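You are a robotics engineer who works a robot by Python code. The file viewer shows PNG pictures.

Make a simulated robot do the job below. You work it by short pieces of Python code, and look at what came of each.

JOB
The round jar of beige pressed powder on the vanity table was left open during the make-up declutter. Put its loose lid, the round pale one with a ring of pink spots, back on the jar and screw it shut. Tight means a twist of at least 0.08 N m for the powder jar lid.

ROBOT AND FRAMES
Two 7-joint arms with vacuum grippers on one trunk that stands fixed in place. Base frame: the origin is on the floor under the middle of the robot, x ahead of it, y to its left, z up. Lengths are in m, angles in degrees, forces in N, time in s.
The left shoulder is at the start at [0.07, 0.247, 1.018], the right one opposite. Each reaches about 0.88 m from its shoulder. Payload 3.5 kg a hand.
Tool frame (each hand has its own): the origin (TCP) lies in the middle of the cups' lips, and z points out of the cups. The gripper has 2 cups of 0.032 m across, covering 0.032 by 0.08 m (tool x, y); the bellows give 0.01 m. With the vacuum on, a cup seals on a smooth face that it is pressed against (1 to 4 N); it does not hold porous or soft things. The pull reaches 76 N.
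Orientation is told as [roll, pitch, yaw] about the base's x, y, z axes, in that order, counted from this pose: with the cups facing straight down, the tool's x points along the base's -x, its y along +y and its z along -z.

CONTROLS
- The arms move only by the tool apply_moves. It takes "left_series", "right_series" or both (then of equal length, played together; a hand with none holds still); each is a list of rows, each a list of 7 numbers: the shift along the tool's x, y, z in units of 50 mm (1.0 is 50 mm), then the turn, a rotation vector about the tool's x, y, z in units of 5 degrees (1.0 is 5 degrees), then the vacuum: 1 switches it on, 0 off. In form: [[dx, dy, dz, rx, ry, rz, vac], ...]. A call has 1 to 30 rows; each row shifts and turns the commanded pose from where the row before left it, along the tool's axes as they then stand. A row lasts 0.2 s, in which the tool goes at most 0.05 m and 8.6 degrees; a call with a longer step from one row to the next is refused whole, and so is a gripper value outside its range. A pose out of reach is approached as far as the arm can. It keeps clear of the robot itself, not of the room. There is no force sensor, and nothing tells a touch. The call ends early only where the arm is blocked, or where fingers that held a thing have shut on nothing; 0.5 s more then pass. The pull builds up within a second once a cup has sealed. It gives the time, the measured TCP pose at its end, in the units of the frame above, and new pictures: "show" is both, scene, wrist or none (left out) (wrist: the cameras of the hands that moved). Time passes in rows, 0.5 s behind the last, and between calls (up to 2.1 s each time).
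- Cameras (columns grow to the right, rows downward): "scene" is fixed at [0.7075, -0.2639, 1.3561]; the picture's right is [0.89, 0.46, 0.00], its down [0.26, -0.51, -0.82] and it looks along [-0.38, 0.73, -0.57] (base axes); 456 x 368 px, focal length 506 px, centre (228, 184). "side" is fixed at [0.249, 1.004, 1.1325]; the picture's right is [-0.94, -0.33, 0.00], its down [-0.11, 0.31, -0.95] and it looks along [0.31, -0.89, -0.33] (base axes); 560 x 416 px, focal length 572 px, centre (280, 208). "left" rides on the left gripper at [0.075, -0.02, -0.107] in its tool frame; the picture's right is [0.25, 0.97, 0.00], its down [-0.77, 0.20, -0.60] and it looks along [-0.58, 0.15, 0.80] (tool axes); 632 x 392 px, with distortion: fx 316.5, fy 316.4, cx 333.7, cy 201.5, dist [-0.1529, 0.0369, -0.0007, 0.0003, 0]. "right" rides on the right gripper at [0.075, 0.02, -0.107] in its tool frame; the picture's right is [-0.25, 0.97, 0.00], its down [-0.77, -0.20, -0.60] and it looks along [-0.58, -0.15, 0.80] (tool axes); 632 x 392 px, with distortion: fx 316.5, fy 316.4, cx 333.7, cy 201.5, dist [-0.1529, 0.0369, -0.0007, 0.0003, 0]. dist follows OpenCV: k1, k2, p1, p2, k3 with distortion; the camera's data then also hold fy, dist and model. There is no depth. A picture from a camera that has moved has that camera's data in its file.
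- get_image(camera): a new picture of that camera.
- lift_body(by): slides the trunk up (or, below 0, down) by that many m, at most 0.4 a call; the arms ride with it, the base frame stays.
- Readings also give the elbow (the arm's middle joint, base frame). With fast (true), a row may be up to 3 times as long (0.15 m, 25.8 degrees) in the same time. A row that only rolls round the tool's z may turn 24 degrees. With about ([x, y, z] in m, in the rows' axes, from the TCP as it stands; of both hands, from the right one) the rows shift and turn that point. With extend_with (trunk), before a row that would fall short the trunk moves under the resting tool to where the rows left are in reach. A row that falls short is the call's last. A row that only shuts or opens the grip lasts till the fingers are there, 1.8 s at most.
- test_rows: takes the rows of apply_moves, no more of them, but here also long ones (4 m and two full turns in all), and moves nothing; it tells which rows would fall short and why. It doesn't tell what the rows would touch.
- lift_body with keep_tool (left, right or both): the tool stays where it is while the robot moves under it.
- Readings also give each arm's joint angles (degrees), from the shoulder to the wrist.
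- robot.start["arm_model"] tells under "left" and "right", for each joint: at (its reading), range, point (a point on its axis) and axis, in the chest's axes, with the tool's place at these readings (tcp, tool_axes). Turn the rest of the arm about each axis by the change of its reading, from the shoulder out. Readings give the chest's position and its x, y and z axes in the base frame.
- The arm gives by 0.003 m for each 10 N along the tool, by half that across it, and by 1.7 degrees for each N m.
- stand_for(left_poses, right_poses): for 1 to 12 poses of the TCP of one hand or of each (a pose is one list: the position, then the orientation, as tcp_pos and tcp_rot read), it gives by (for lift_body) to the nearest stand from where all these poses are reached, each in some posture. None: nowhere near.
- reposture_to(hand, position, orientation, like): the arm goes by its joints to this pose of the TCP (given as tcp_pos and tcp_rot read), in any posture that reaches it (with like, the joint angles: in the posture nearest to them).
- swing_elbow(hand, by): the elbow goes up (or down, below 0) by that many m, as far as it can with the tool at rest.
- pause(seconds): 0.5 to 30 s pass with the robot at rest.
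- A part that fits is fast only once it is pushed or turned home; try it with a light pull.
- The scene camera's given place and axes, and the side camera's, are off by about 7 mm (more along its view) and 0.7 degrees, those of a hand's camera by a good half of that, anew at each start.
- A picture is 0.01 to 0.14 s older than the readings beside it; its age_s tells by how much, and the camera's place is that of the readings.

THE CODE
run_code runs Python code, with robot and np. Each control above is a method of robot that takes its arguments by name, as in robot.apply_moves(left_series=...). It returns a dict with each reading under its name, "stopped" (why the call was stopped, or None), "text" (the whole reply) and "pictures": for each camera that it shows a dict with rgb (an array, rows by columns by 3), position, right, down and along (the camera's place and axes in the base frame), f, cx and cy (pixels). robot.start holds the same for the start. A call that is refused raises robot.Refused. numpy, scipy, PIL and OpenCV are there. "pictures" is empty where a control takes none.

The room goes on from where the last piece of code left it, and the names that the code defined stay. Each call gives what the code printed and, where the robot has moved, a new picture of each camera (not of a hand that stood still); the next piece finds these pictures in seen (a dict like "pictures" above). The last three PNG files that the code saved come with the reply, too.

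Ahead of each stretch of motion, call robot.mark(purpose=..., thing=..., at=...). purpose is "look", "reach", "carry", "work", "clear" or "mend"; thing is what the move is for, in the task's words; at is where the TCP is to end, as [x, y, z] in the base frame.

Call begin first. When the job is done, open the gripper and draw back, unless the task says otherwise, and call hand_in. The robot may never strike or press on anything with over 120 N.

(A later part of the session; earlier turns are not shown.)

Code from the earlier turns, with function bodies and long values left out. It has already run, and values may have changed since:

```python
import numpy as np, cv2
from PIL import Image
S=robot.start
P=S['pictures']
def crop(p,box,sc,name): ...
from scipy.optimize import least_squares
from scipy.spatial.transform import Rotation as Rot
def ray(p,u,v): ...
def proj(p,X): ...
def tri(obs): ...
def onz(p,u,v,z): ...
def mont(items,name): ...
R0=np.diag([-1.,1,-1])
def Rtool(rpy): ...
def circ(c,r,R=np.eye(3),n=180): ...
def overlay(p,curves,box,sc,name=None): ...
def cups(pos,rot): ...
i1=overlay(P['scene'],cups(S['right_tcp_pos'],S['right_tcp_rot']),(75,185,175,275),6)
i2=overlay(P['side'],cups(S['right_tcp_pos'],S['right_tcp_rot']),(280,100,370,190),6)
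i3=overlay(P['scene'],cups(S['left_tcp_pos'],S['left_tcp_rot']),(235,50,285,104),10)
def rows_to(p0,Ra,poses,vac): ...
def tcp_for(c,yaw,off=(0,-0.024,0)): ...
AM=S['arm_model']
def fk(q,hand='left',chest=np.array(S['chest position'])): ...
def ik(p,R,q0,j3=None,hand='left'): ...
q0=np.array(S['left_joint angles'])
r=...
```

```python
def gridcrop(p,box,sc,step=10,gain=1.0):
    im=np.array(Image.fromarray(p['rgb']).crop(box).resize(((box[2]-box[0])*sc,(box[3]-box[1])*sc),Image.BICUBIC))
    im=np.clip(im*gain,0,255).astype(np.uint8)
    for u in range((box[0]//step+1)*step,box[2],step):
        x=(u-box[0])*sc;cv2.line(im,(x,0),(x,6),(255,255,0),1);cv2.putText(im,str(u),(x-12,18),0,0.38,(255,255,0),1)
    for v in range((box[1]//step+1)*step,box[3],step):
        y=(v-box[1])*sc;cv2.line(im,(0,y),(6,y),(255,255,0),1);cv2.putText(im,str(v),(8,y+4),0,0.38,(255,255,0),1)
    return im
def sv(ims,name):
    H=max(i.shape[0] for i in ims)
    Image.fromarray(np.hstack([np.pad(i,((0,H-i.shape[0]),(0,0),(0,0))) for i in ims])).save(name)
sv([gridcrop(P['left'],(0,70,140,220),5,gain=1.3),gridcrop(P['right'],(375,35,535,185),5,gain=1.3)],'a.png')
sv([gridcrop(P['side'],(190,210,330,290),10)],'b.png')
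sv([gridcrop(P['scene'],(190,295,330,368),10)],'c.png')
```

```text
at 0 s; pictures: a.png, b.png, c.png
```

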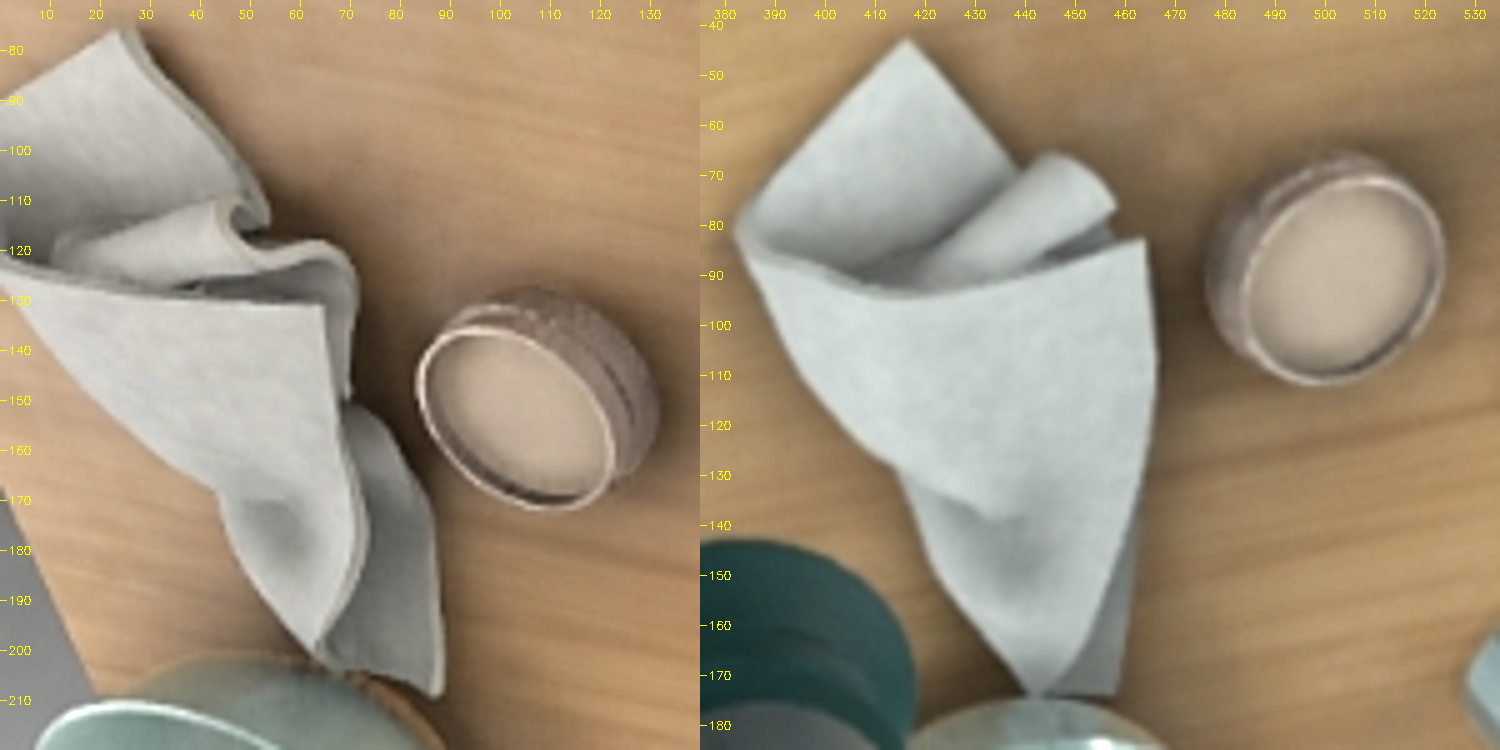

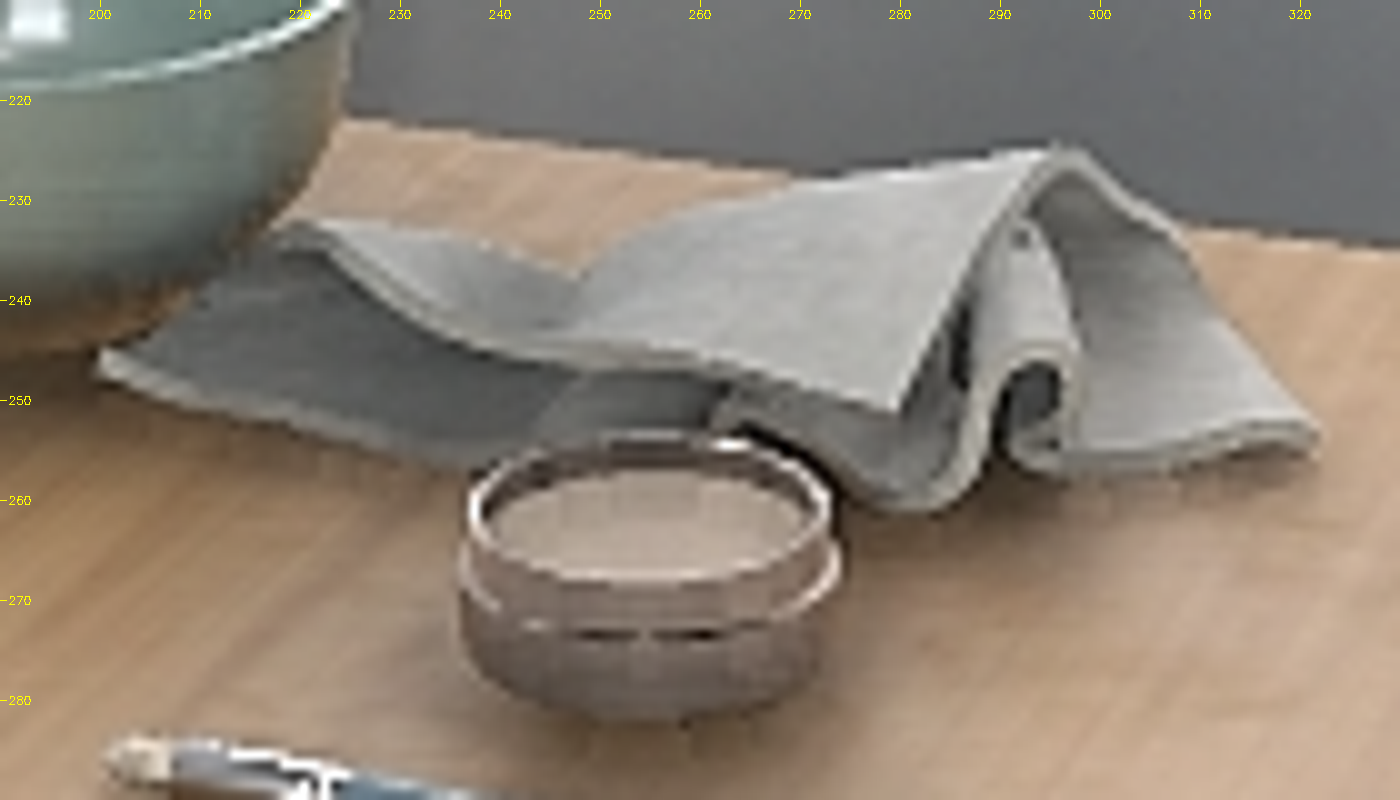

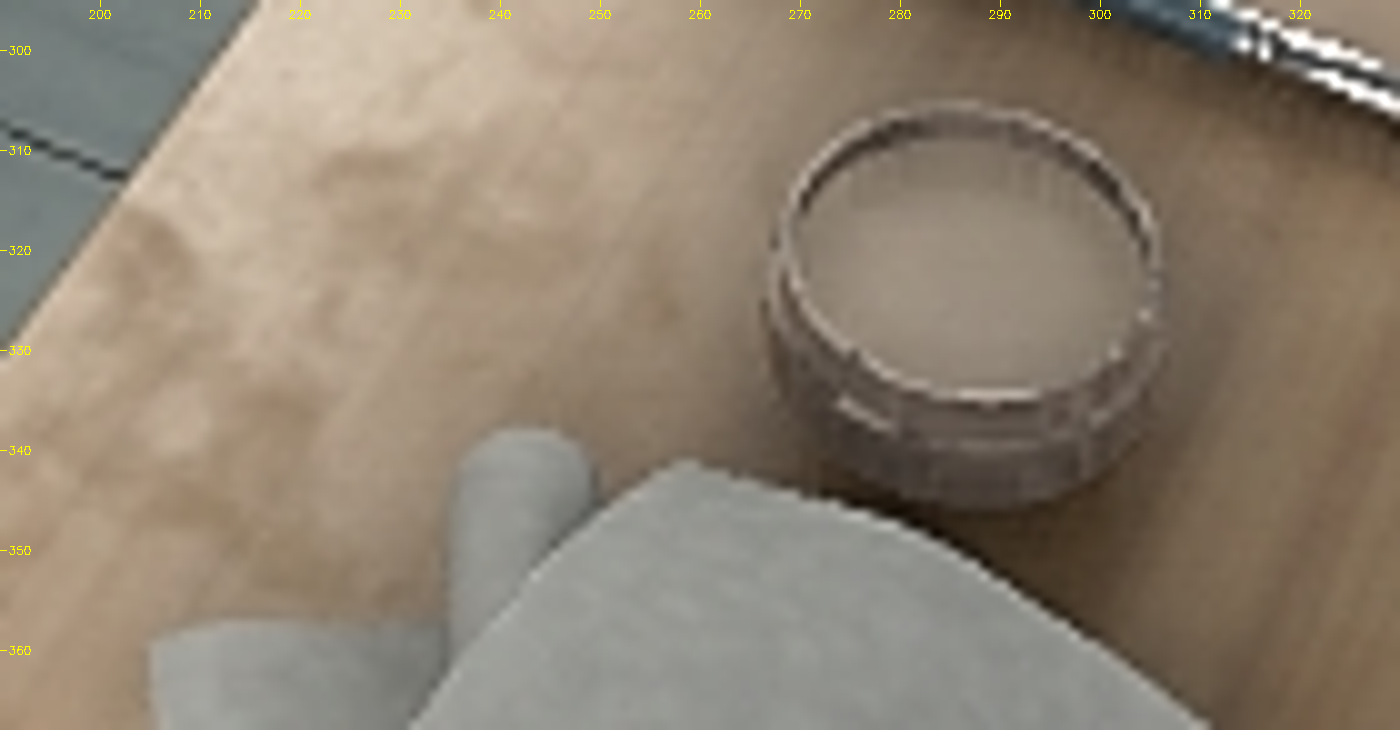

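```python
J,_=tri([(P['scene'],287,320.2),(P['side'],255,260.6),(P['left'],103.4,153.4),(P['right'],503.7,91.2)]);print(J,_)
X,e=tri([(P['scene'],258.5,341),(P['side'],279.5,251),(P['left'],64.5,131.2),(P['right'],463.7,83)]);print(X,e,np.linalg.norm((X-J)[:2]))
X,e=tri([(P['scene'],243,338),(P['side'],293,244),(P['left'],44,110),(P['right'],451,68)]);print(X,e,np.linalg.norm((X-J)[:2]))
er=np.array([(463.7,83),(465,95),(466.3,107),(465.5,118),(463.5,130),(461,140),(457,153)])
el=np.array([(64.5,131.2),(65.5,140),(67.5,152),(70,162),(72,172),(72,180),(68,191)])
tt=np.linspace(0,6,120);EL=np.c_[np.interp(tt,range(7),el[:,0]),np.interp(tt,range(7),el[:,1])]
for u,v in er:
    best=min((tri([(P['right'],u,v),(P['left'],a,b)]) for a,b in EL),key=lambda t:t[1][0]);print(best,np.linalg.norm((best[0]-J)[:2]))
```

```text
[0.5587 0.2288 0.7538] [0.0057, 0.0038, 0.0046, 0.0014]
[0.5365 0.1752 0.7524] [0.0059, 0.0031, 0.0049, 0.0014] 0.058080255236335594
[0.5134 0.1598 0.7599] [0.0022, 0.0077, 0.0046, 0.0042] 0.08253178979323088
(array([0.5398, 0.176 , 0.7477]), [0.0019, 0.0019]) 0.056143061405932
(array([0.5539, 0.1757, 0.7497]), [0.0, 0.0]) 0.053364142877247195
(array([0.5704, 0.1761, 0.752 ]), [0.0001, 0.0001]) 0.05400134500377361
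(array([0.5867, 0.1748, 0.7508]), [0.0, 0.0]) 0.0608653708773364
(array([0.6057, 0.1721, 0.7488]), [0.0001, 0.0001]) 0.07370043239855414
(array([0.6212, 0.1682, 0.7479]), [0.0001, 0.0001]) 0.08711694892244627
(array([0.6398, 0.1607, 0.7505]), [0.0002, 0.0002]) 0.10589815339999513
at 0 s; pictures: none, as the robot has not moved
```

```python
OFF=np.array([0,-0.0125,0])
LOG=[]
cmd={'p':np.array(S['left_tcp_pos'],float),'R':Rtool(S['left_tcp_rot'])}
def ease(n,a=0.25):
    t=(np.arange(n)+.5)/n;v=np.minimum(1,np.minimum(t,1-t)/a);s=np.cumsum(v);return s/s[-1]
def play(poses,vac,show='both'):
    rows=rows_to(cmd['p'],cmd['R'],poses,vac)
    r=robot.apply_moves(left_series=rows,show=show)
    cmd['p'],cmd['R']=np.array(poses[-1][0]),poses[-1][1]
    print(r['text']);print('commanded',cmd['p'],Rot.from_matrix(cmd['R']@R0).as_euler('xyz',degrees=True))
    return r
def snap(r):
    pics={}
    for c in ('left','right','scene','side'):
        g=robot.get_image(camera=c);pics[c]=g['pictures'][c]
    d=dict(pos=np.array(g.get('left_tcp_pos',r['left_tcp_pos'])),rot=np.array(g.get('left_tcp_rot',r['left_tcp_rot'])),pics=pics,r=r,g=g);LOG.append(d);print('snap',len(LOG)-1,d['pos'],d['rot'],g.get('time'));return d
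LOG.append(dict(pos=np.array(S['left_tcp_pos']),rot=np.array(S['left_tcp_rot']),pics=P,r=S))
c0=cmd['p']+cmd['R']@OFF;c1=np.array([0.524,0.5785,0.85]);cm=np.array([0.515,0.574,0.94])
poses=[tcp_for((1-s)**2*c0+2*s*(1-s)*cm+s*s*c1,0.1+74.9*s,OFF) for s in ease(12)]
robot.mark(purpose='reach',thing='powder jar lid',at=[float(x) for x in tcp_for([0.524,0.5785,0.747],75,OFF)[0]])
r=play(poses,0,show='none');d=snap(r)
```

```text
time: 2.9
left_tcp_pos: [0.5123, 0.5831, 0.8505]
left_tcp_rot: [0.2, 0.1, 74.9]
left_joint angles: [133.6, 19.9, -40.3, 82.7, -25.0, -47.3, 52.4]
left_elbow: [0.3264, 0.3876, 1.2281]
right_tcp_pos: [0.4573, 0.021, 1.0491]
right_tcp_rot: [0.0, 0.0, 0.0]
right_joint angles: [146.9, -2.1, 63.6, 86.3, 65.4, -58.5, -2.2]
right_elbow: [0.2756, -0.2057, 1.3078]
left joints allow a turn about the tool's z of: [250.0, -180.0]
trunk travel left (down, up): [-0.514, 0.326]
chest position: [-0.001, 0.0001, 1.0179]
chest axes: [[1.0, 0.0, -0.0003], [0.0, 1.0, -0.0003], [0.0003, 0.0003, 1.0]]
commanded [0.5119 0.5817 0.85  ] [ 0.  0. 75.]
snap 1 [0.5123 0.5831 0.8505] [ 0.2  0.1 74.9] None
at 3 s; pictures: scene, left, side
```

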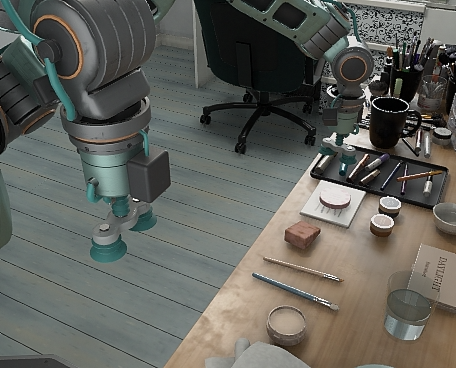

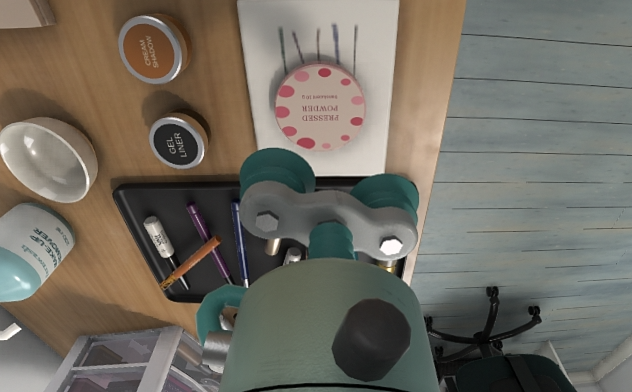

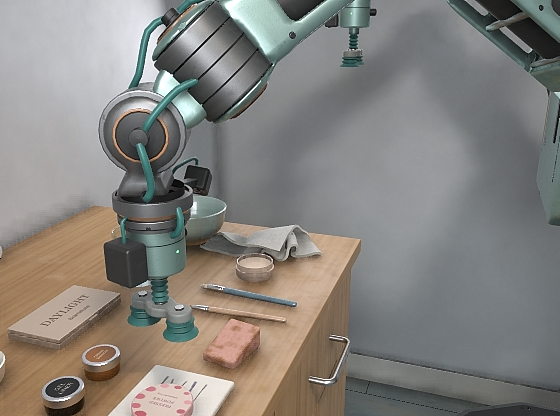

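```python
Q=LOG[1]['pics']
print(d['g']['text'],{k:v for k,v in Q['left'].items() if k!='rgb'})
for L in LOG:
    p=L['pics']['left'];R=Rtool(L['rot']);print(R.T@(p['position']-L['pos']),R.T@p['right'],R.T@p['along'])
sv([gridcrop(Q['left'],(100,0,420,200),5)],'a.png')
sv([gridcrop(Q['side'],(30,280,280,416),6)],'b.png')
sv([gridcrop(Q['scene'],(280,130,410,255),9)],'c.png')
```

```text
taken {'position': array([0.5109, 0.5078, 0.9576]), 'right': array([-1.    ,  0.0073,  0.0023]), 'down': array([0.0072, 0.7969, 0.604 ]), 'along': array([ 0.0026,  0.604 , -0.797 ]), 'f': 316.5, 'cx': 333.7, 'cy': 201.5, 'fy': 316.4, 'dist': array([-0.1529,  0.0369, -0.0007,  0.0003,  0.    ]), 'model': 'radial', 'age_s': 0.103}
[ 0.0744 -0.0183 -0.1076] [ 0.2512  0.9679 -0.0013] [-0.5846  0.1527  0.7968]
[ 0.0733 -0.0179 -0.107 ] [0.2535 0.9674 0.0015] [-0.5852  0.1521  0.7965]
at 3 s; pictures: a.png, b.png, c.png
```

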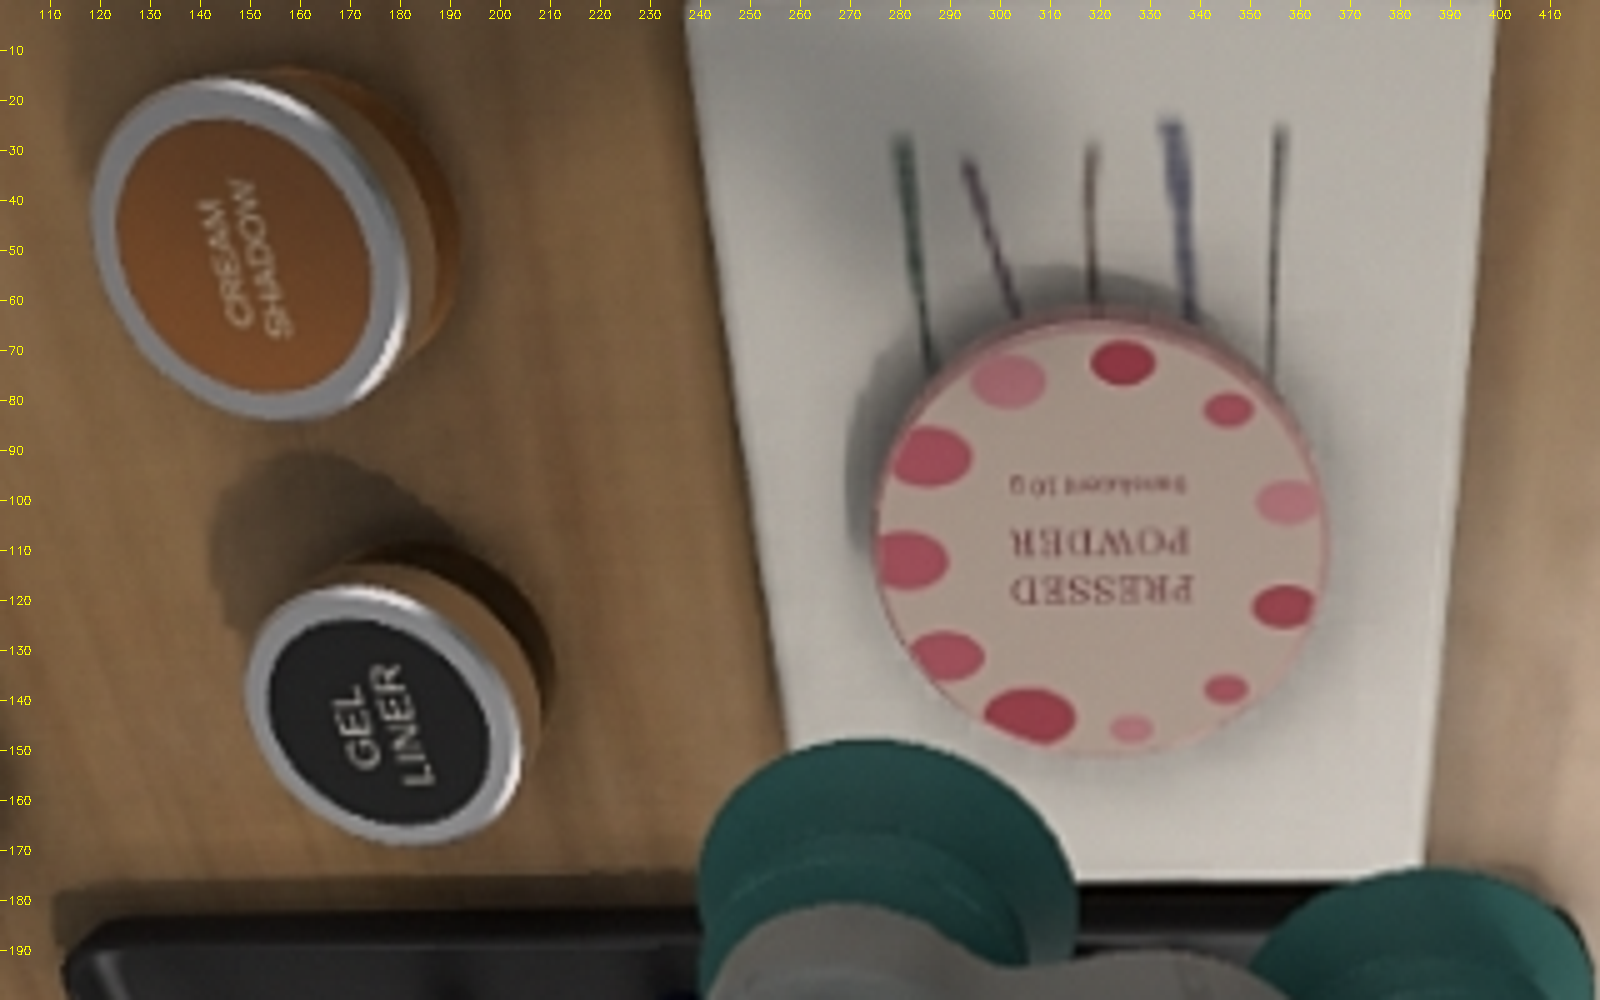

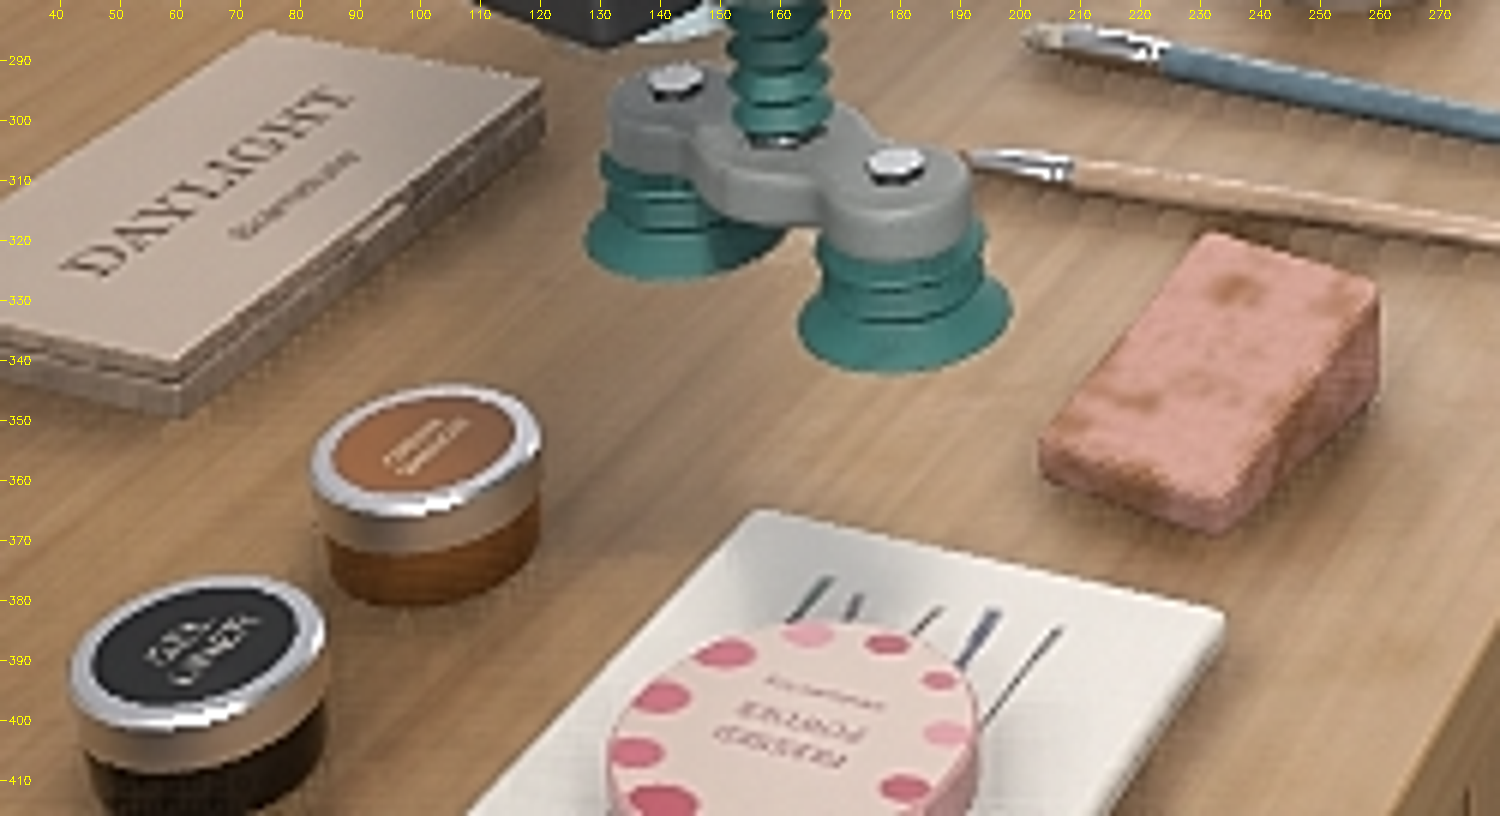

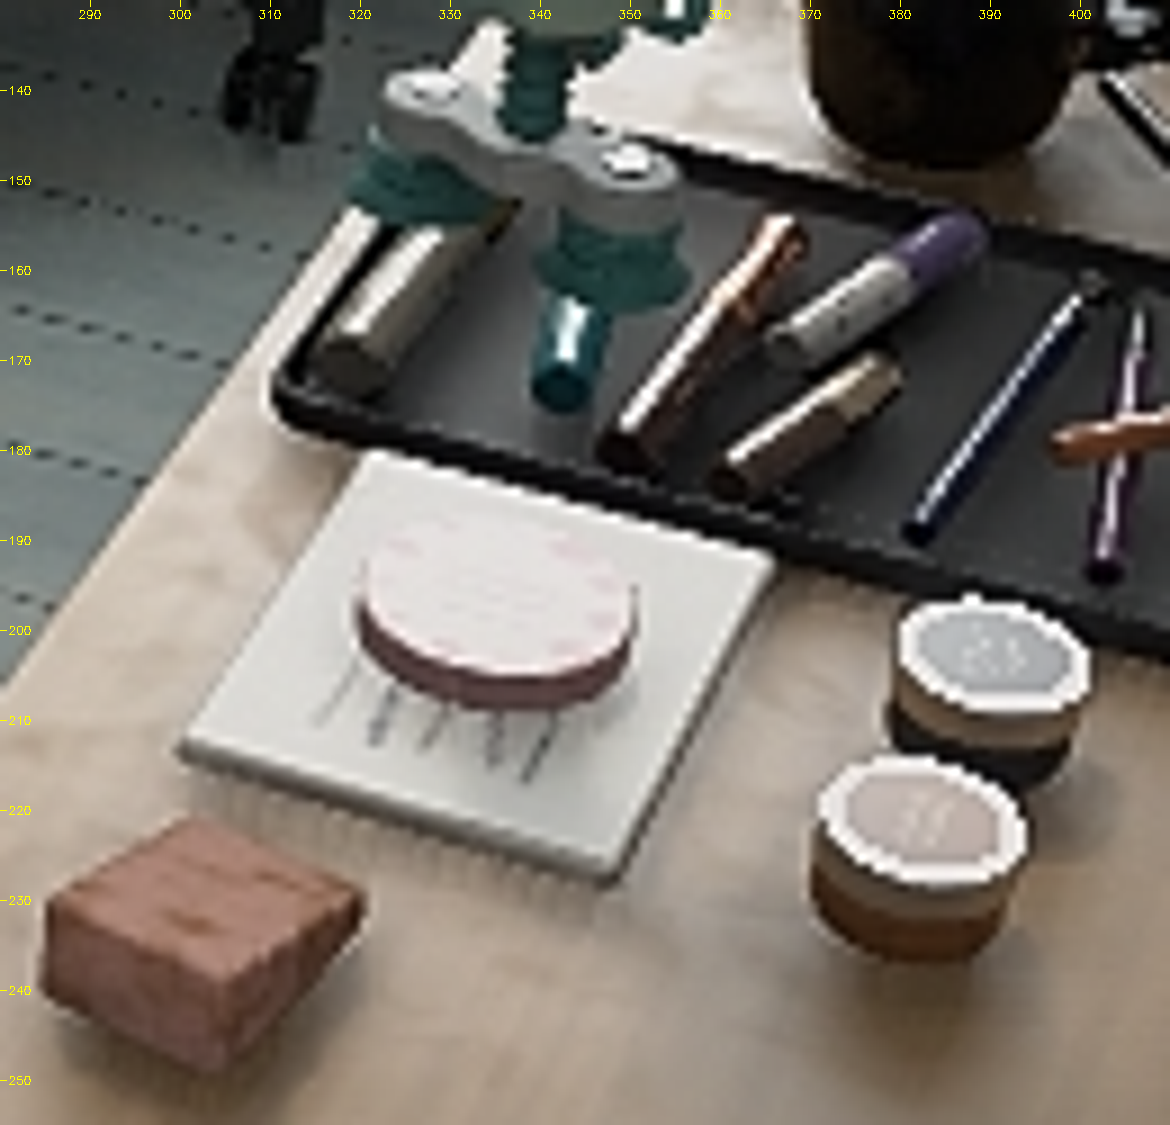

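```python
from scipy.ndimage import map_coordinates, gaussian_filter
def orth(M):
    U,_,V=np.linalg.svd(M);return U@V
def camR(p): return orth(np.c_[p['right'],p['down'],p['along']])
MR=orth(sum(Rtool(L['rot']).T@camR(L['pics']['left']) for L in LOG));MP=np.array([.075,-.02,-.107])
par={};prior={}
def addp(n,v,sig=None,mu=None):
    par[n]=np.array(v,float)
    if sig is not None: prior[n]=(np.array(v if mu is None else mu,float),np.array(sig,float)*np.ones(len(v)))
for n in('scene','side'): addp(n,[0]*6,[.006,.006,.010,.01,.01,.01])
for n in('left','right'): addp(n,[0]*6,[.003,.003,.005,.006,.006,.006])
addp('rt',[0]*6,[.0008]*3+[.002]*3)
addp('cup',[.016,.024,0],[.0003,.0005,.001])
def base_tool(i):
    L=LOG[i];p=L['pics']['left'];R=orth(Rtool(L['rot'])+camR(p)@MR.T)
    L['bp']=(0.65*L['pos']+0.35*(p['position']-R@MP),R);addp('t%d'%i,[0]*6,[.0008]*3+[.0015]*3)
for i in range(2): base_tool(i)
def rv(w): return cv2.Rodrigues(np.array(w,float))[0]
def tool(i,x):
    if i=='r': return np.array([0.4572,0.0208,1.0492])+x['rt'][:3],rv(x['rt'][3:])@R0
    p,R=LOG[i]['bp'];d=x['t%d'%i];return p+d[:3],rv(d[3:])@R
CR={n:camR(P[n]) for n in P}
def cam(n,i,x=None):
    x=x or par;p=dict(LOG[i]['pics'][n]);d=x[n]
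    if n=='left':
        t,T=tool(i,x);o=t+T@MP;R=T@MR
    else: o=P[n]['position'];R=CR[n]
    o=o+R@d[:3];R=R@rv(d[3:]);p.update(position=o,right=R[:,0],down=R[:,1],along=R[:,2]);return p
PTS={
'sa':[('left',1,324.6,72.4),('side',1,178.0,387.3),('left',0,340.7,178.3)],
'sb':[('left',1,345.6,82),('side',1,186.5,393.3),('left',0,348,171.2)],
'sc':[('left',1,357.4,100.4),('side',1,187.8,402.2),('left',0,358.8,168)],
'sd':[('left',1,356.8,121.4),('side',1,180.8,411.3),('left',0,369.7,170.7)],
'se':[('left',1,301.6,76.4),('side',1,164.8,385.8),('left',0,339.3,187.3)],
'k1':[('left',1,356.2,25),('side',1,206.8,384.5),('left',0,324.7,157.2),('scene',1,315,210.4)],
'k2':[('left',1,334.4,24),('side',1,195.7,381.7),('left',0,321.7,166),('scene',1,321.7,212.8)],
'k3':[('left',1,318.4,28.6),('side',1,186.7,381.2),('left',0,321.8,172.3),('scene',1,327,213.3)],
'k4':[('left',1,293.2,31.4),('side',1,173,379),('left',0,320.3,182.2),('scene',1,334.7,215.2)],
'k5':[('left',1,280.4,27),('side',1,168.2,376),('left',0,317.5,186.5),('scene',1,338.4,216.9)],
'p1':[('left',0,316.3,136.3),('side',1,234,382.3),('scene',1,300,212.2)],
'p2':[('left',0,411.2,158.7),('scene',1,320.9,180),('left',1,384.4,175.6)],
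'p3':[('side',1,156.2,364.8),('scene',1,348,226.4)],
'cl1':[('scene',0,258.5,341),('side',0,279.5,251),('left',0,64.5,131.2),('right',0,463.7,83)],
'cl2':[('scene',0,205,359.3),('side',0,321,252),('left',0,24,76),('right',0,416.5,42.7)],
'cl3':[('side',0,200,245.3),('left',0,87.5,209.3),('right',0,458.5,174)],
'jar':[('scene',0,287,320.2),('side',0,255,260.6),('left',0,103.4,153.4),('right',0,503.7,91.2)],
}
def addpts():
    for k,o in PTS.items():
        if 'P'+k not in par: addp('P'+k,tri([(cam(n,i),u,v) for n,i,u,v in o])[0])
addpts()
def cupc(i,s):
    def f(x):
        t,T=tool(i,x);return t+T@np.array([0,s*x['cup'][1],x['cup'][2]]),x['cup'][0],T
    return f
KN=[('scene',0,cupc('r',-1),107.7,250.4),('side',0,cupc(0,1),318.4,173.7),('side',1,cupc(1,1),180.9,332.9),('side',1,cupc(1,-1),144.6,318.6),('scene',1,cupc(1,-1),348,159.5),('scene',0,cupc(0,-1),254.3,89.3),('left',0,cupc(0,-1),277.7,181.5),('left',0,cupc(0,1),383,204.5),('right',0,cupc('r',1),379.5,176.5)]
KW=[0.7];CIR={}
def cdist(p,c,r,T,E):
    C=proj(p,circ(c,r,T,120));D=E[:,None,:]-C[None];j=np.argmin((D**2).sum(2),1)
    t=C[(j+1)%120]-C[j-1];t/=np.linalg.norm(t,axis=1)[:,None];e=E-C[j];return e[:,0]*t[:,1]-e[:,1]*t[:,0]
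def solve(free=None,verbose=True):
    keys=list(free or par);sz=np.cumsum([0]+[len(par[k]) for k in keys])
    def un(v):
        x=dict(par);x.update({k:v[sz[j]:sz[j+1]] for j,k in enumerate(keys)});return x
    def f(v,rep=False):
        x=un(v);cc={};out={}
        def C(n,i):
            k=(n,i if n=='left' else 0)
            if k not in cc: cc[k]=cam(n,i,x)
            return cc[k]
        for k,(m,s) in prior.items(): out['pr_'+k]=(x[k]-m)/s
        for k,o in PTS.items(): out[k]=np.concatenate([(proj(C(n,i),x['P'+k])[0]-(u,w))/(0.3 if k[0]=='s' else 0.6) for n,i,u,w in o])
        out['kn']=np.concatenate([(proj(C(n,i),g(x)[0])[0]-(u,w))*KW[0] for n,i,g,u,w in KN])
        for k,(n,i,g,E) in CIR.items(): out[k]=cdist(C(n,i),*g(x),E)/0.3*min(1,np.sqrt(12/len(E)))
        return out if rep else np.concatenate(list(out.values()))
    r=least_squares(f,np.concatenate([par[k] for k in keys]),x_scale=0.001,loss='soft_l1',f_scale=2,max_nfev=25)
    par.update(un(r.x))
    if verbose: print({k:round(float(np.sqrt(np.mean(v**2))),2) for k,v in f(r.x,True).items()})
    sd=np.sqrt(np.diag(np.linalg.pinv(r.jac.T@r.jac)));return {k:sd[sz[j]:sz[j+1]] for j,k in enumerate(keys)}
sd=solve()
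for k in par: print(k,par[k],sd[k])
```

```text
{'pr_scene': 0.6, 'pr_side': 0.28, 'pr_left': 0.62, 'pr_right': 0.85, 'pr_rt': 0.15, 'pr_cup': 0.33, 'pr_t0': 0.26, 'pr_t1': 0.36, 'sa': 0.02, 'sb': 0.12, 'sc': 0.16, 'sd': 0.13, 'se': 0.35, 'k1': 0.05, 'k2': 0.24, 'k3': 0.18, 'k4': 0.16, 'k5': 0.34, 'p1': 0.3, 'p2': 0.38, 'p3': 0.27, 'cl1': 0.3, 'cl2': 0.45, 'cl3': 0.32, 'jar': 0.2, 'kn': 0.21}
scene [ 0.0061 -0.0025  0.0036  0.0084 -0.0017 -0.0035] [0.0033 0.003  0.0046 0.0036 0.0038 0.0051]
side [-0.0001 -0.0025  0.0028 -0.      0.0045 -0.0016] [0.0023 0.0026 0.0033 0.004  0.0033 0.0043]
left [ 0.0013  0.0006 -0.007   0.0016 -0.0002 -0.0018] [0.0007 0.0009 0.0015 0.0036 0.0032 0.0032]
right [ 0.0031  0.0014 -0.0046  0.0021  0.0087 -0.0001] [0.0012 0.0013 0.003  0.0047 0.0054 0.0045]
rt [-0.0002 -0.0001 -0.0002 -0.      0.      0.    ] [0.0008 0.0008 0.0008 0.002  0.002  0.002 ]
cup [0.016  0.0241 0.0006] [0.0003 0.0003 0.001 ]
t0 [-0.0003  0.0002  0.0004  0.0001 -0.0001 -0.    ] [0.0007 0.0007 0.0007 0.0015 0.0015 0.0014]
t1 [ 0.0004 -0.0004 -0.0004 -0.0002 -0.0002  0.0001] [0.0007 0.0007 0.0007 0.0015 0.0015 0.0014]
Psa [0.5168 0.5545 0.7583] [0.0008 0.0009 0.0017]
Psb [0.5034 0.5607 0.7585] [0.0008 0.0008 0.0016]
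Psc [0.4954 0.5731 0.7584] [0.0008 0.0009 0.0016]
Psd [0.4954 0.5879 0.7585] [0.0008 0.0009 0.0017]
Pse [0.5314 0.5568 0.7582] [0.0008 0.0009 0.0017]
Pk1 [0.4968 0.5275 0.7479] [0.0009 0.0009 0.0018]
Pk2 [0.5105 0.5269 0.7479] [0.0009 0.0009 0.0018]
Pk3 [0.5204 0.5295 0.7479] [0.0009 0.0009 0.0018]
Pk4 [0.5363 0.5309 0.748 ] [0.0009 0.0009 0.0018]
Pk5 [0.544  0.5282 0.7483] [0.0009 0.0009 0.0018]
Pp1 [0.4717 0.5106 0.7453] [0.001  0.001  0.0018]
Pp2 [0.4704 0.6398 0.7459] [0.0009 0.0013 0.0021]
Pp3 [0.569  0.5115 0.7464] [0.0012 0.0014 0.0019]
Pcl1 [0.5332 0.1803 0.7604] [0.0014 0.0015 0.0021]
Pcl2 [0.4746 0.1284 0.7449] [0.0014 0.0015 0.0022]
Pcl3 [0.683  0.1729 0.7465] [0.002  0.0018 0.0025]
Pjar [0.5551 0.2335 0.7618] [0.0013 0.0015 0.002 ]
at 3 s; pictures: none, as the robot has not moved
```

```python
def edges(p,c,r,T,mode='grad',arc=(-180,180),w=2.0,n=72,sig=0.5,keep=None):
    d=T.T@(p['position']-c);a0=np.arctan2(d[1],d[0])
    t=a0+np.radians(np.linspace(arc[0],arc[1],n,endpoint=False))
    def pt(t): return proj(p,c+r*(np.outer(np.cos(t),T[:,0])+np.outer(np.sin(t),T[:,1])))
    U=pt(t);tn=pt(t+.01)-pt(t-.01);N=np.c_[tn[:,1],-tn[:,0]];N/=np.linalg.norm(N,axis=1)[:,None]
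    N*=np.sign(((U-proj(p,c))*N).sum(1))[:,None]
    im=gaussian_filter(p['rgb'].astype(float),(sig,sig,0));s=np.arange(-w,w+.01,.1);E=[]
    from scipy.ndimage import spline_filter
    ch=[spline_filter(im[...,k]) for k in range(3)]
    for u,nn in zip(U,N):
        if not(3<u[0]<im.shape[1]-3 and 3<u[1]<im.shape[0]-3):continue
        if keep and not keep(*u): continue
        q=u+np.outer(s,nn)-.5
        V=np.stack([map_coordinates(k,[q[:,1],q[:,0]],order=3,prefilter=False) for k in ch],1);G=np.gradient(V,axis=0)
        g={'grad':np.linalg.norm(G,axis=1),'ridge':V.sum(1),'up':G.sum(1),'down':-G.sum(1),'red':G[:,0],'gdown':-G[:,1]}[mode]
        j=np.argmax(g)
        if 1<j<len(s)-2 and (mode=='ridge' or g[j]>0.6):E.append(u+s[j]*nn)
    return np.array(E)
def addc(k,n,i,g,**kw):
    E=edges(cam(n,i),*g(par),**kw)
    if len(E)>4: CIR[k]=(n,i,g,E)
    else: print('few',k)
def showc(keys,name,size=380):
    ims=[]
    for k in keys:
        n,i,g,E=CIR[k];p=cam(n,i);C=circ(*g(par),n=60);U=proj(p,C);m=U.mean(0).round().astype(int);h=int(np.abs(U-m).max()+5);sc=max(1,size//(2*h))
        box=(m[0]-h,m[1]-h,m[0]+h,m[1]+h);im=overlay(p,[C],box,sc)
        for u,v in E: cv2.circle(im,(int((u-box[0])*sc),int((v-box[1])*sc)),1,(255,255,0),-1)
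        cv2.putText(im,k,(3,14),0,.5,(255,255,255),1);ims.append(np.pad(im,((0,size-im.shape[0]),(0,size-im.shape[1]),(0,0))))
    m=1600//size
    while len(ims)%m: ims.append(np.zeros_like(ims[0]))
    Image.fromarray(np.vstack([np.hstack(ims[j:j+m]) for j in range(0,len(ims),m)])).save(name)
def hc(k): return lambda x:(x[k][:3],x[k][3],np.eye(3))
addp('rim',[*par['Pjar'],0.0282])
addp('lid',[*onz(cam('left',1),320,110,.7584),0.031])
addp('c1',[*tri([(cam('left',1),149,51.5),(cam('side',1),100.7,353.8),(cam('scene',1),382.5,220.8)])[0],0.0165])
addp('c2',[*tri([(cam('left',1),176,144.5),(cam('side',1),62.7,387.7),(cam('scene',1),390.3,202.5)])[0],0.015])
for n in('scene','side','left','right'): addc('rim_'+n,n,0,hc('rim'),mode='ridge')
for n in('scene','side','left'):
    for k in('c1','c2'): addc(k+n,n,1,hc(k),mode='up',w=2.5)
addc('lid_l','left',1,hc('lid'),mode='up',arc=(60,300),w=3)
addc('lid_sc','scene',1,hc('lid'),mode='down',arc=(-70,70))
addc('cupl-','left',1,cupc(1,-1),mode='red',arc=(-95,95));addc('cupl+','left',0,cupc(0,1),mode='red',arc=(-95,95),keep=lambda u,v:u<400 and v<193)
addc('cupl+1','left',1,cupc(1,1),mode='grad',arc=(-95,95),keep=lambda u,v:v<193 or u>400)
addc('cupr+','right',0,cupc('r',1),mode='red',arc=(-95,95));addc('cupr-','right',0,cupc('r',-1),mode='red',arc=(-60,60))
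addc('cups0','side',0,cupc(0,1),mode='red',arc=(-90,90));addc('cups1+','side',1,cupc(1,1),mode='red',arc=(-95,95));addc('cups1-','side',1,cupc(1,-1),mode='red',arc=(-80,80))
addc('cupsr','side',1,cupc('r',1),mode='red',arc=(-85,85))
addc('cupcr','scene',0,cupc('r',-1),mode='red',arc=(-100,100))
showc(list(CIR),'a.png',320)
```

```text
at 3 s; pictures: a.png
```

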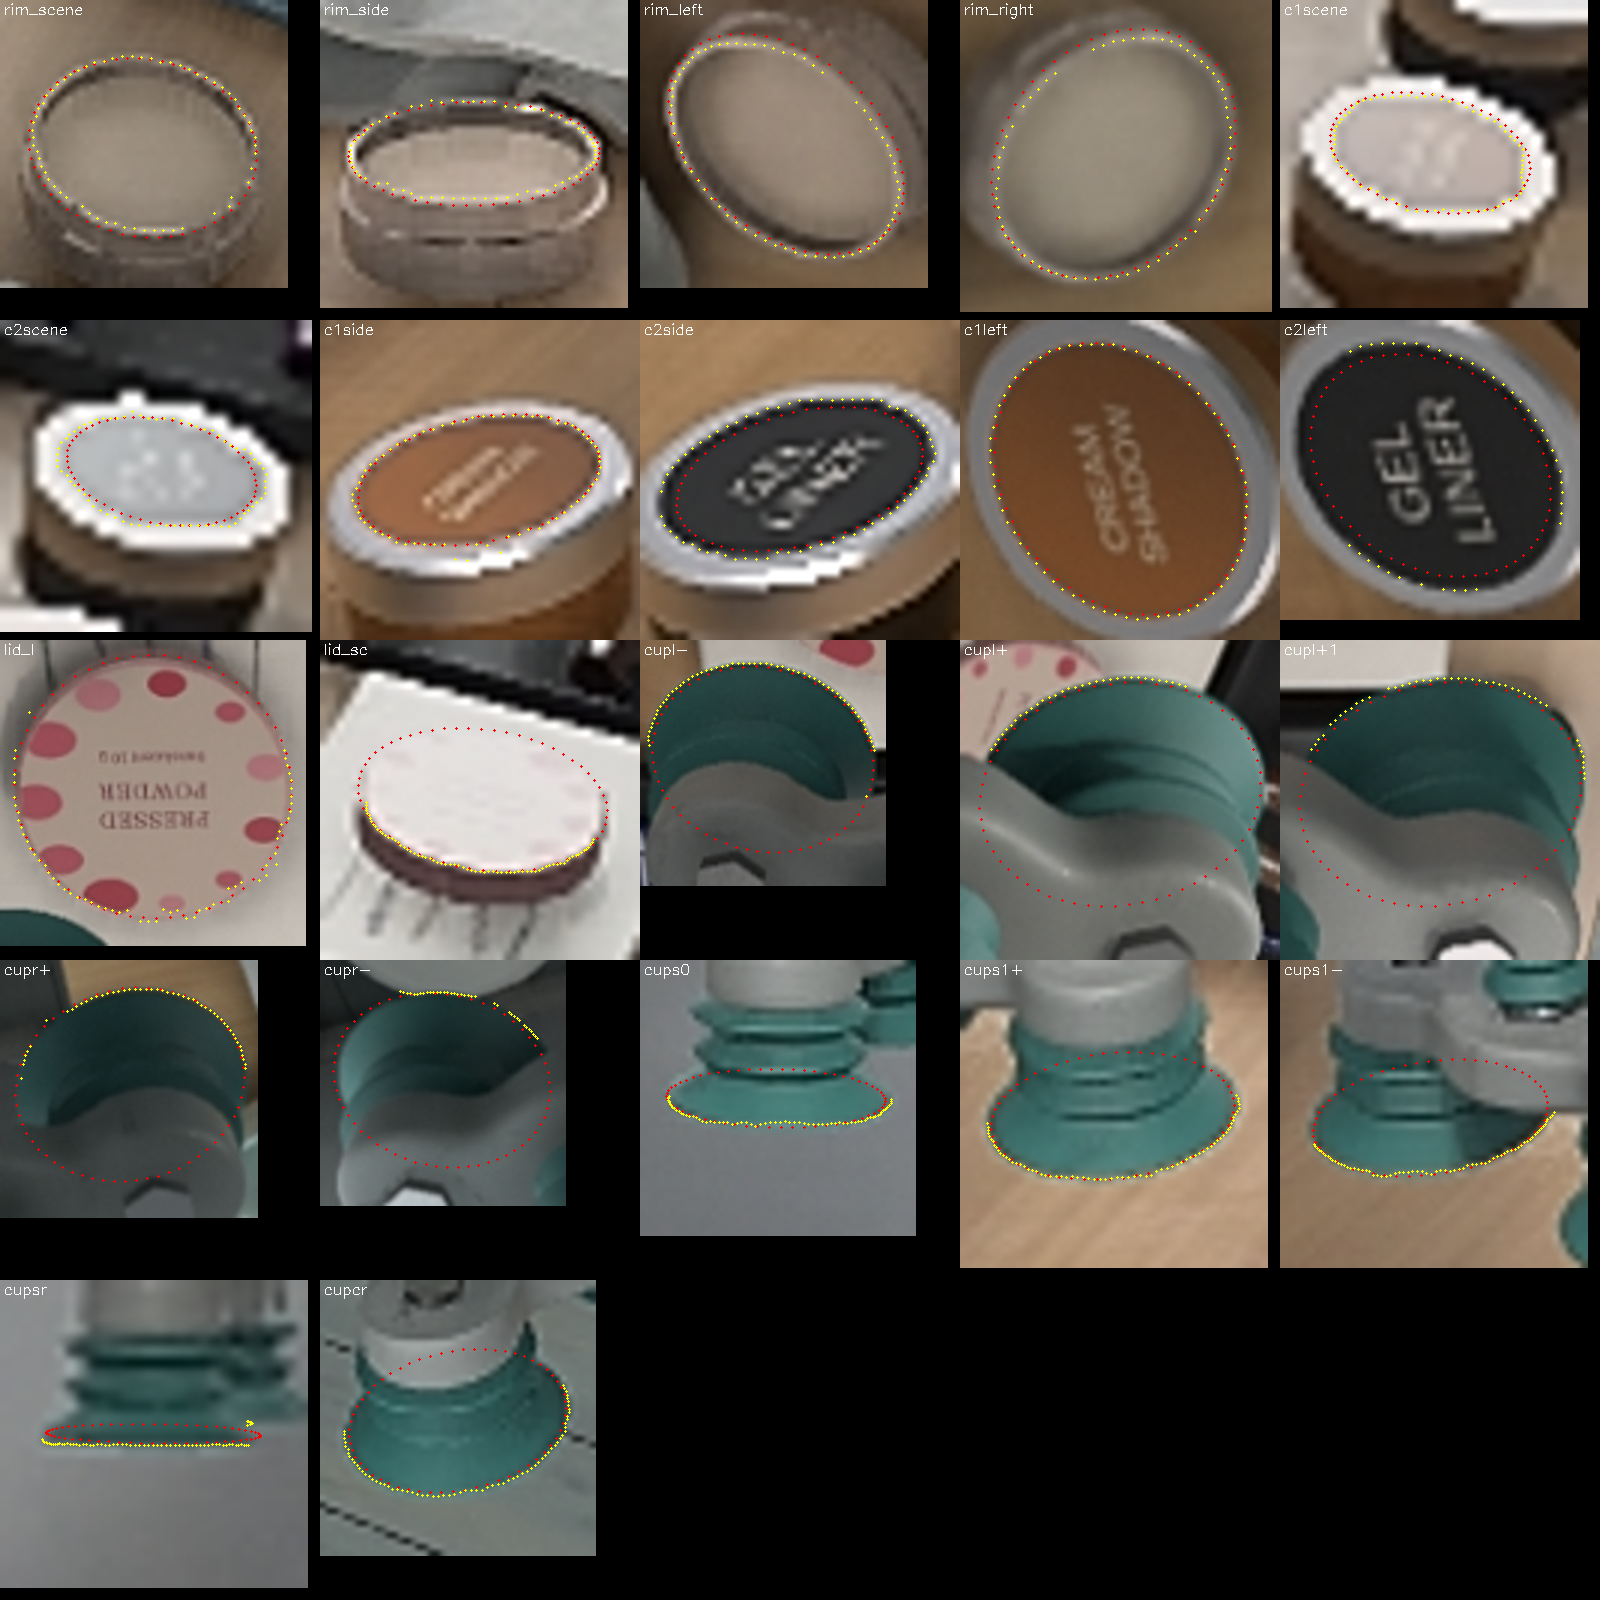

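```python
addc('cupl+1','left',1,cupc(1,1),mode='red',arc=(-95,95),keep=lambda u,v:u>414)
KW[0]=0.1;PTS.pop('jar');par.pop('Pjar')
sd=solve()
for k in par: print(k,par[k],sd[k])
p=cam('left',1);z=par['Psa'][2]
pts=np.array([onz(p,100+u/5,v/5,z) for u,v in[(1100,320),(878,540),(1322,545),(1100,753),(945,680),(1270,395),(925,402),(1010,732),(1315,605)]])
f=least_squares(lambda c:np.linalg.norm(pts[:,:2]-c[:2],axis=1)-c[2],[.52,.58,.03]);print(f.x,f.fun)
J=par['rim'][:3];Lc=np.r_[f.x[:2],z]
cs=[circ(J,.0285),circ(J-[0,0,.008],.0305),circ(J-[0,0,.022],.0305)]
cl=[circ(Lc,.0305),circ(Lc-[0,0,.0105],.0305)]
sv([overlay(cam('side',0),cs,(230,245,280,290),10),overlay(cam('scene',0),cs,(260,300,310,350),10),overlay(cam('left',0),cs,(80,122,136,177),10)],'a.png')
sv([overlay(cam('side',0),cl,(125,375,200,416),7),overlay(cam('scene',0),cl,(315,180,355,215),12),overlay(cam('left',1),cl,(265,50,375,160),5)],'b.png')
```

```text
{'pr_scene': 0.66, 'pr_side': 0.3, 'pr_left': 0.59, 'pr_right': 1.11, 'pr_rt': 0.35, 'pr_cup': 0.87, 'pr_t0': 0.48, 'pr_t1': 0.45, 'sa': 0.03, 'sb': 0.12, 'sc': 0.13, 'sd': 0.13, 'se': 0.35, 'k1': 0.06, 'k2': 0.26, 'k3': 0.22, 'k4': 0.17, 'k5': 0.35, 'p1': 0.31, 'p2': 0.36, 'p3': 0.19, 'cl1': 0.18, 'cl2': 0.72, 'cl3': 0.33, 'kn': 0.04, 'rim_scene': 0.28, 'rim_side': 0.38, 'rim_left': 0.25, 'rim_right': 0.32, 'c1scene': 0.47, 'c2scene': 0.41, 'c1side': 0.48, 'c2side': 0.2, 'c1left': 0.18, 'c2left': 0.19, 'lid_l': 1.58, 'lid_sc': 0.21, 'cupl-': 0.32, 'cupl+': 0.32, 'cupl+1': 0.96, 'cupr+': 0.51, 'cupr-': 0.77, 'cups0': 0.5, 'cups1+': 0.18, 'cups1-': 0.28, 'cupsr': 0.54, 'cupcr': 0.19}
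scene [ 0.0065 -0.0018  0.0038  0.0098 -0.002  -0.0041] [0.0019 0.0017 0.0029 0.002  0.0023 0.0028]
side [-0.0004 -0.0011  0.0047  0.0021  0.0047 -0.0011] [0.0011 0.0014 0.0018 0.0015 0.0016 0.0018]
left [ 0.0016  0.0004 -0.0064 -0.0002 -0.002  -0.0003] [0.0003 0.0007 0.0009 0.0023 0.0019 0.0012]
right [ 0.002   0.0011 -0.0061 -0.0006  0.0134 -0.0034] [0.0008 0.001  0.0013 0.0028 0.0026 0.002 ]
rt [ 0.0001 -0.0001 -0.0004 -0.0005  0.0008 -0.001 ] [0.0007 0.0007 0.0007 0.002  0.002  0.0019]
cup [0.0164 0.024  0.0005] [0.0001 0.0001 0.001 ]
t0 [-0.0005  0.0007  0.0002 -0.0003  0.0004  0.0001] [0.0006 0.0007 0.0005 0.0014 0.0014 0.0012]
t1 [ 0.0003 -0.0008 -0.      0.     -0.0004 -0.0002] [0.0006 0.0007 0.0006 0.0014 0.0013 0.0013]
Psa [0.5166 0.5545 0.7591] [0.0007 0.0007 0.0013]
Psb [0.5033 0.5607 0.7593] [0.0007 0.0007 0.0013]
Psc [0.4953 0.573  0.7592] [0.0007 0.0008 0.0013]
Psd [0.4953 0.5879 0.7593] [0.0007 0.0008 0.0013]
Pse [0.5311 0.5568 0.759 ] [0.0007 0.0007 0.0013]
Pk1 [0.4967 0.5277 0.7489] [0.0007 0.0008 0.0014]
Pk2 [0.5103 0.5271 0.7488] [0.0007 0.0008 0.0014]
Pk3 [0.5201 0.5296 0.7489] [0.0007 0.0008 0.0014]
Pk4 [0.5359 0.531  0.749 ] [0.0007 0.0008 0.0014]
Pk5 [0.5437 0.5282 0.7493] [0.0008 0.0008 0.0014]
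Pp1 [0.4717 0.5108 0.7463] [0.0008 0.0009 0.0014]
Pp2 [0.4705 0.6395 0.747 ] [0.0008 0.0012 0.0018]
Pp3 [0.5687 0.5116 0.7474] [0.001  0.0012 0.0015]
Pcl1 [0.5329 0.1809 0.7609] [0.0009 0.0009 0.0014]
Pcl2 [0.4744 0.1289 0.7452] [0.0009 0.0009 0.0014]
Pcl3 [0.6819 0.1741 0.7482] [0.0013 0.0011 0.0016]
rim [0.5553 0.2343 0.7636 0.0273] [0.0008 0.0007 0.0012 0.0001]
lid [0.5204 0.579  0.7598 0.031 ] [0.0007 0.0008 0.0013 0.0001]
c1 [0.6251 0.5356 0.7645 0.0167] [0.0008 0.0008 0.0013 0.0001]
c2 [0.625  0.6005 0.7646 0.0166] [0.0008 0.0008 0.0013 0.0001]
[0.52   0.5796 0.0301] [ 0.0003 -0.0001 -0.0006  0.0005 -0.0007  0.0002 -0.      0.0004 -0.0001]
at 3 s; pictures: a.png, b.png
```

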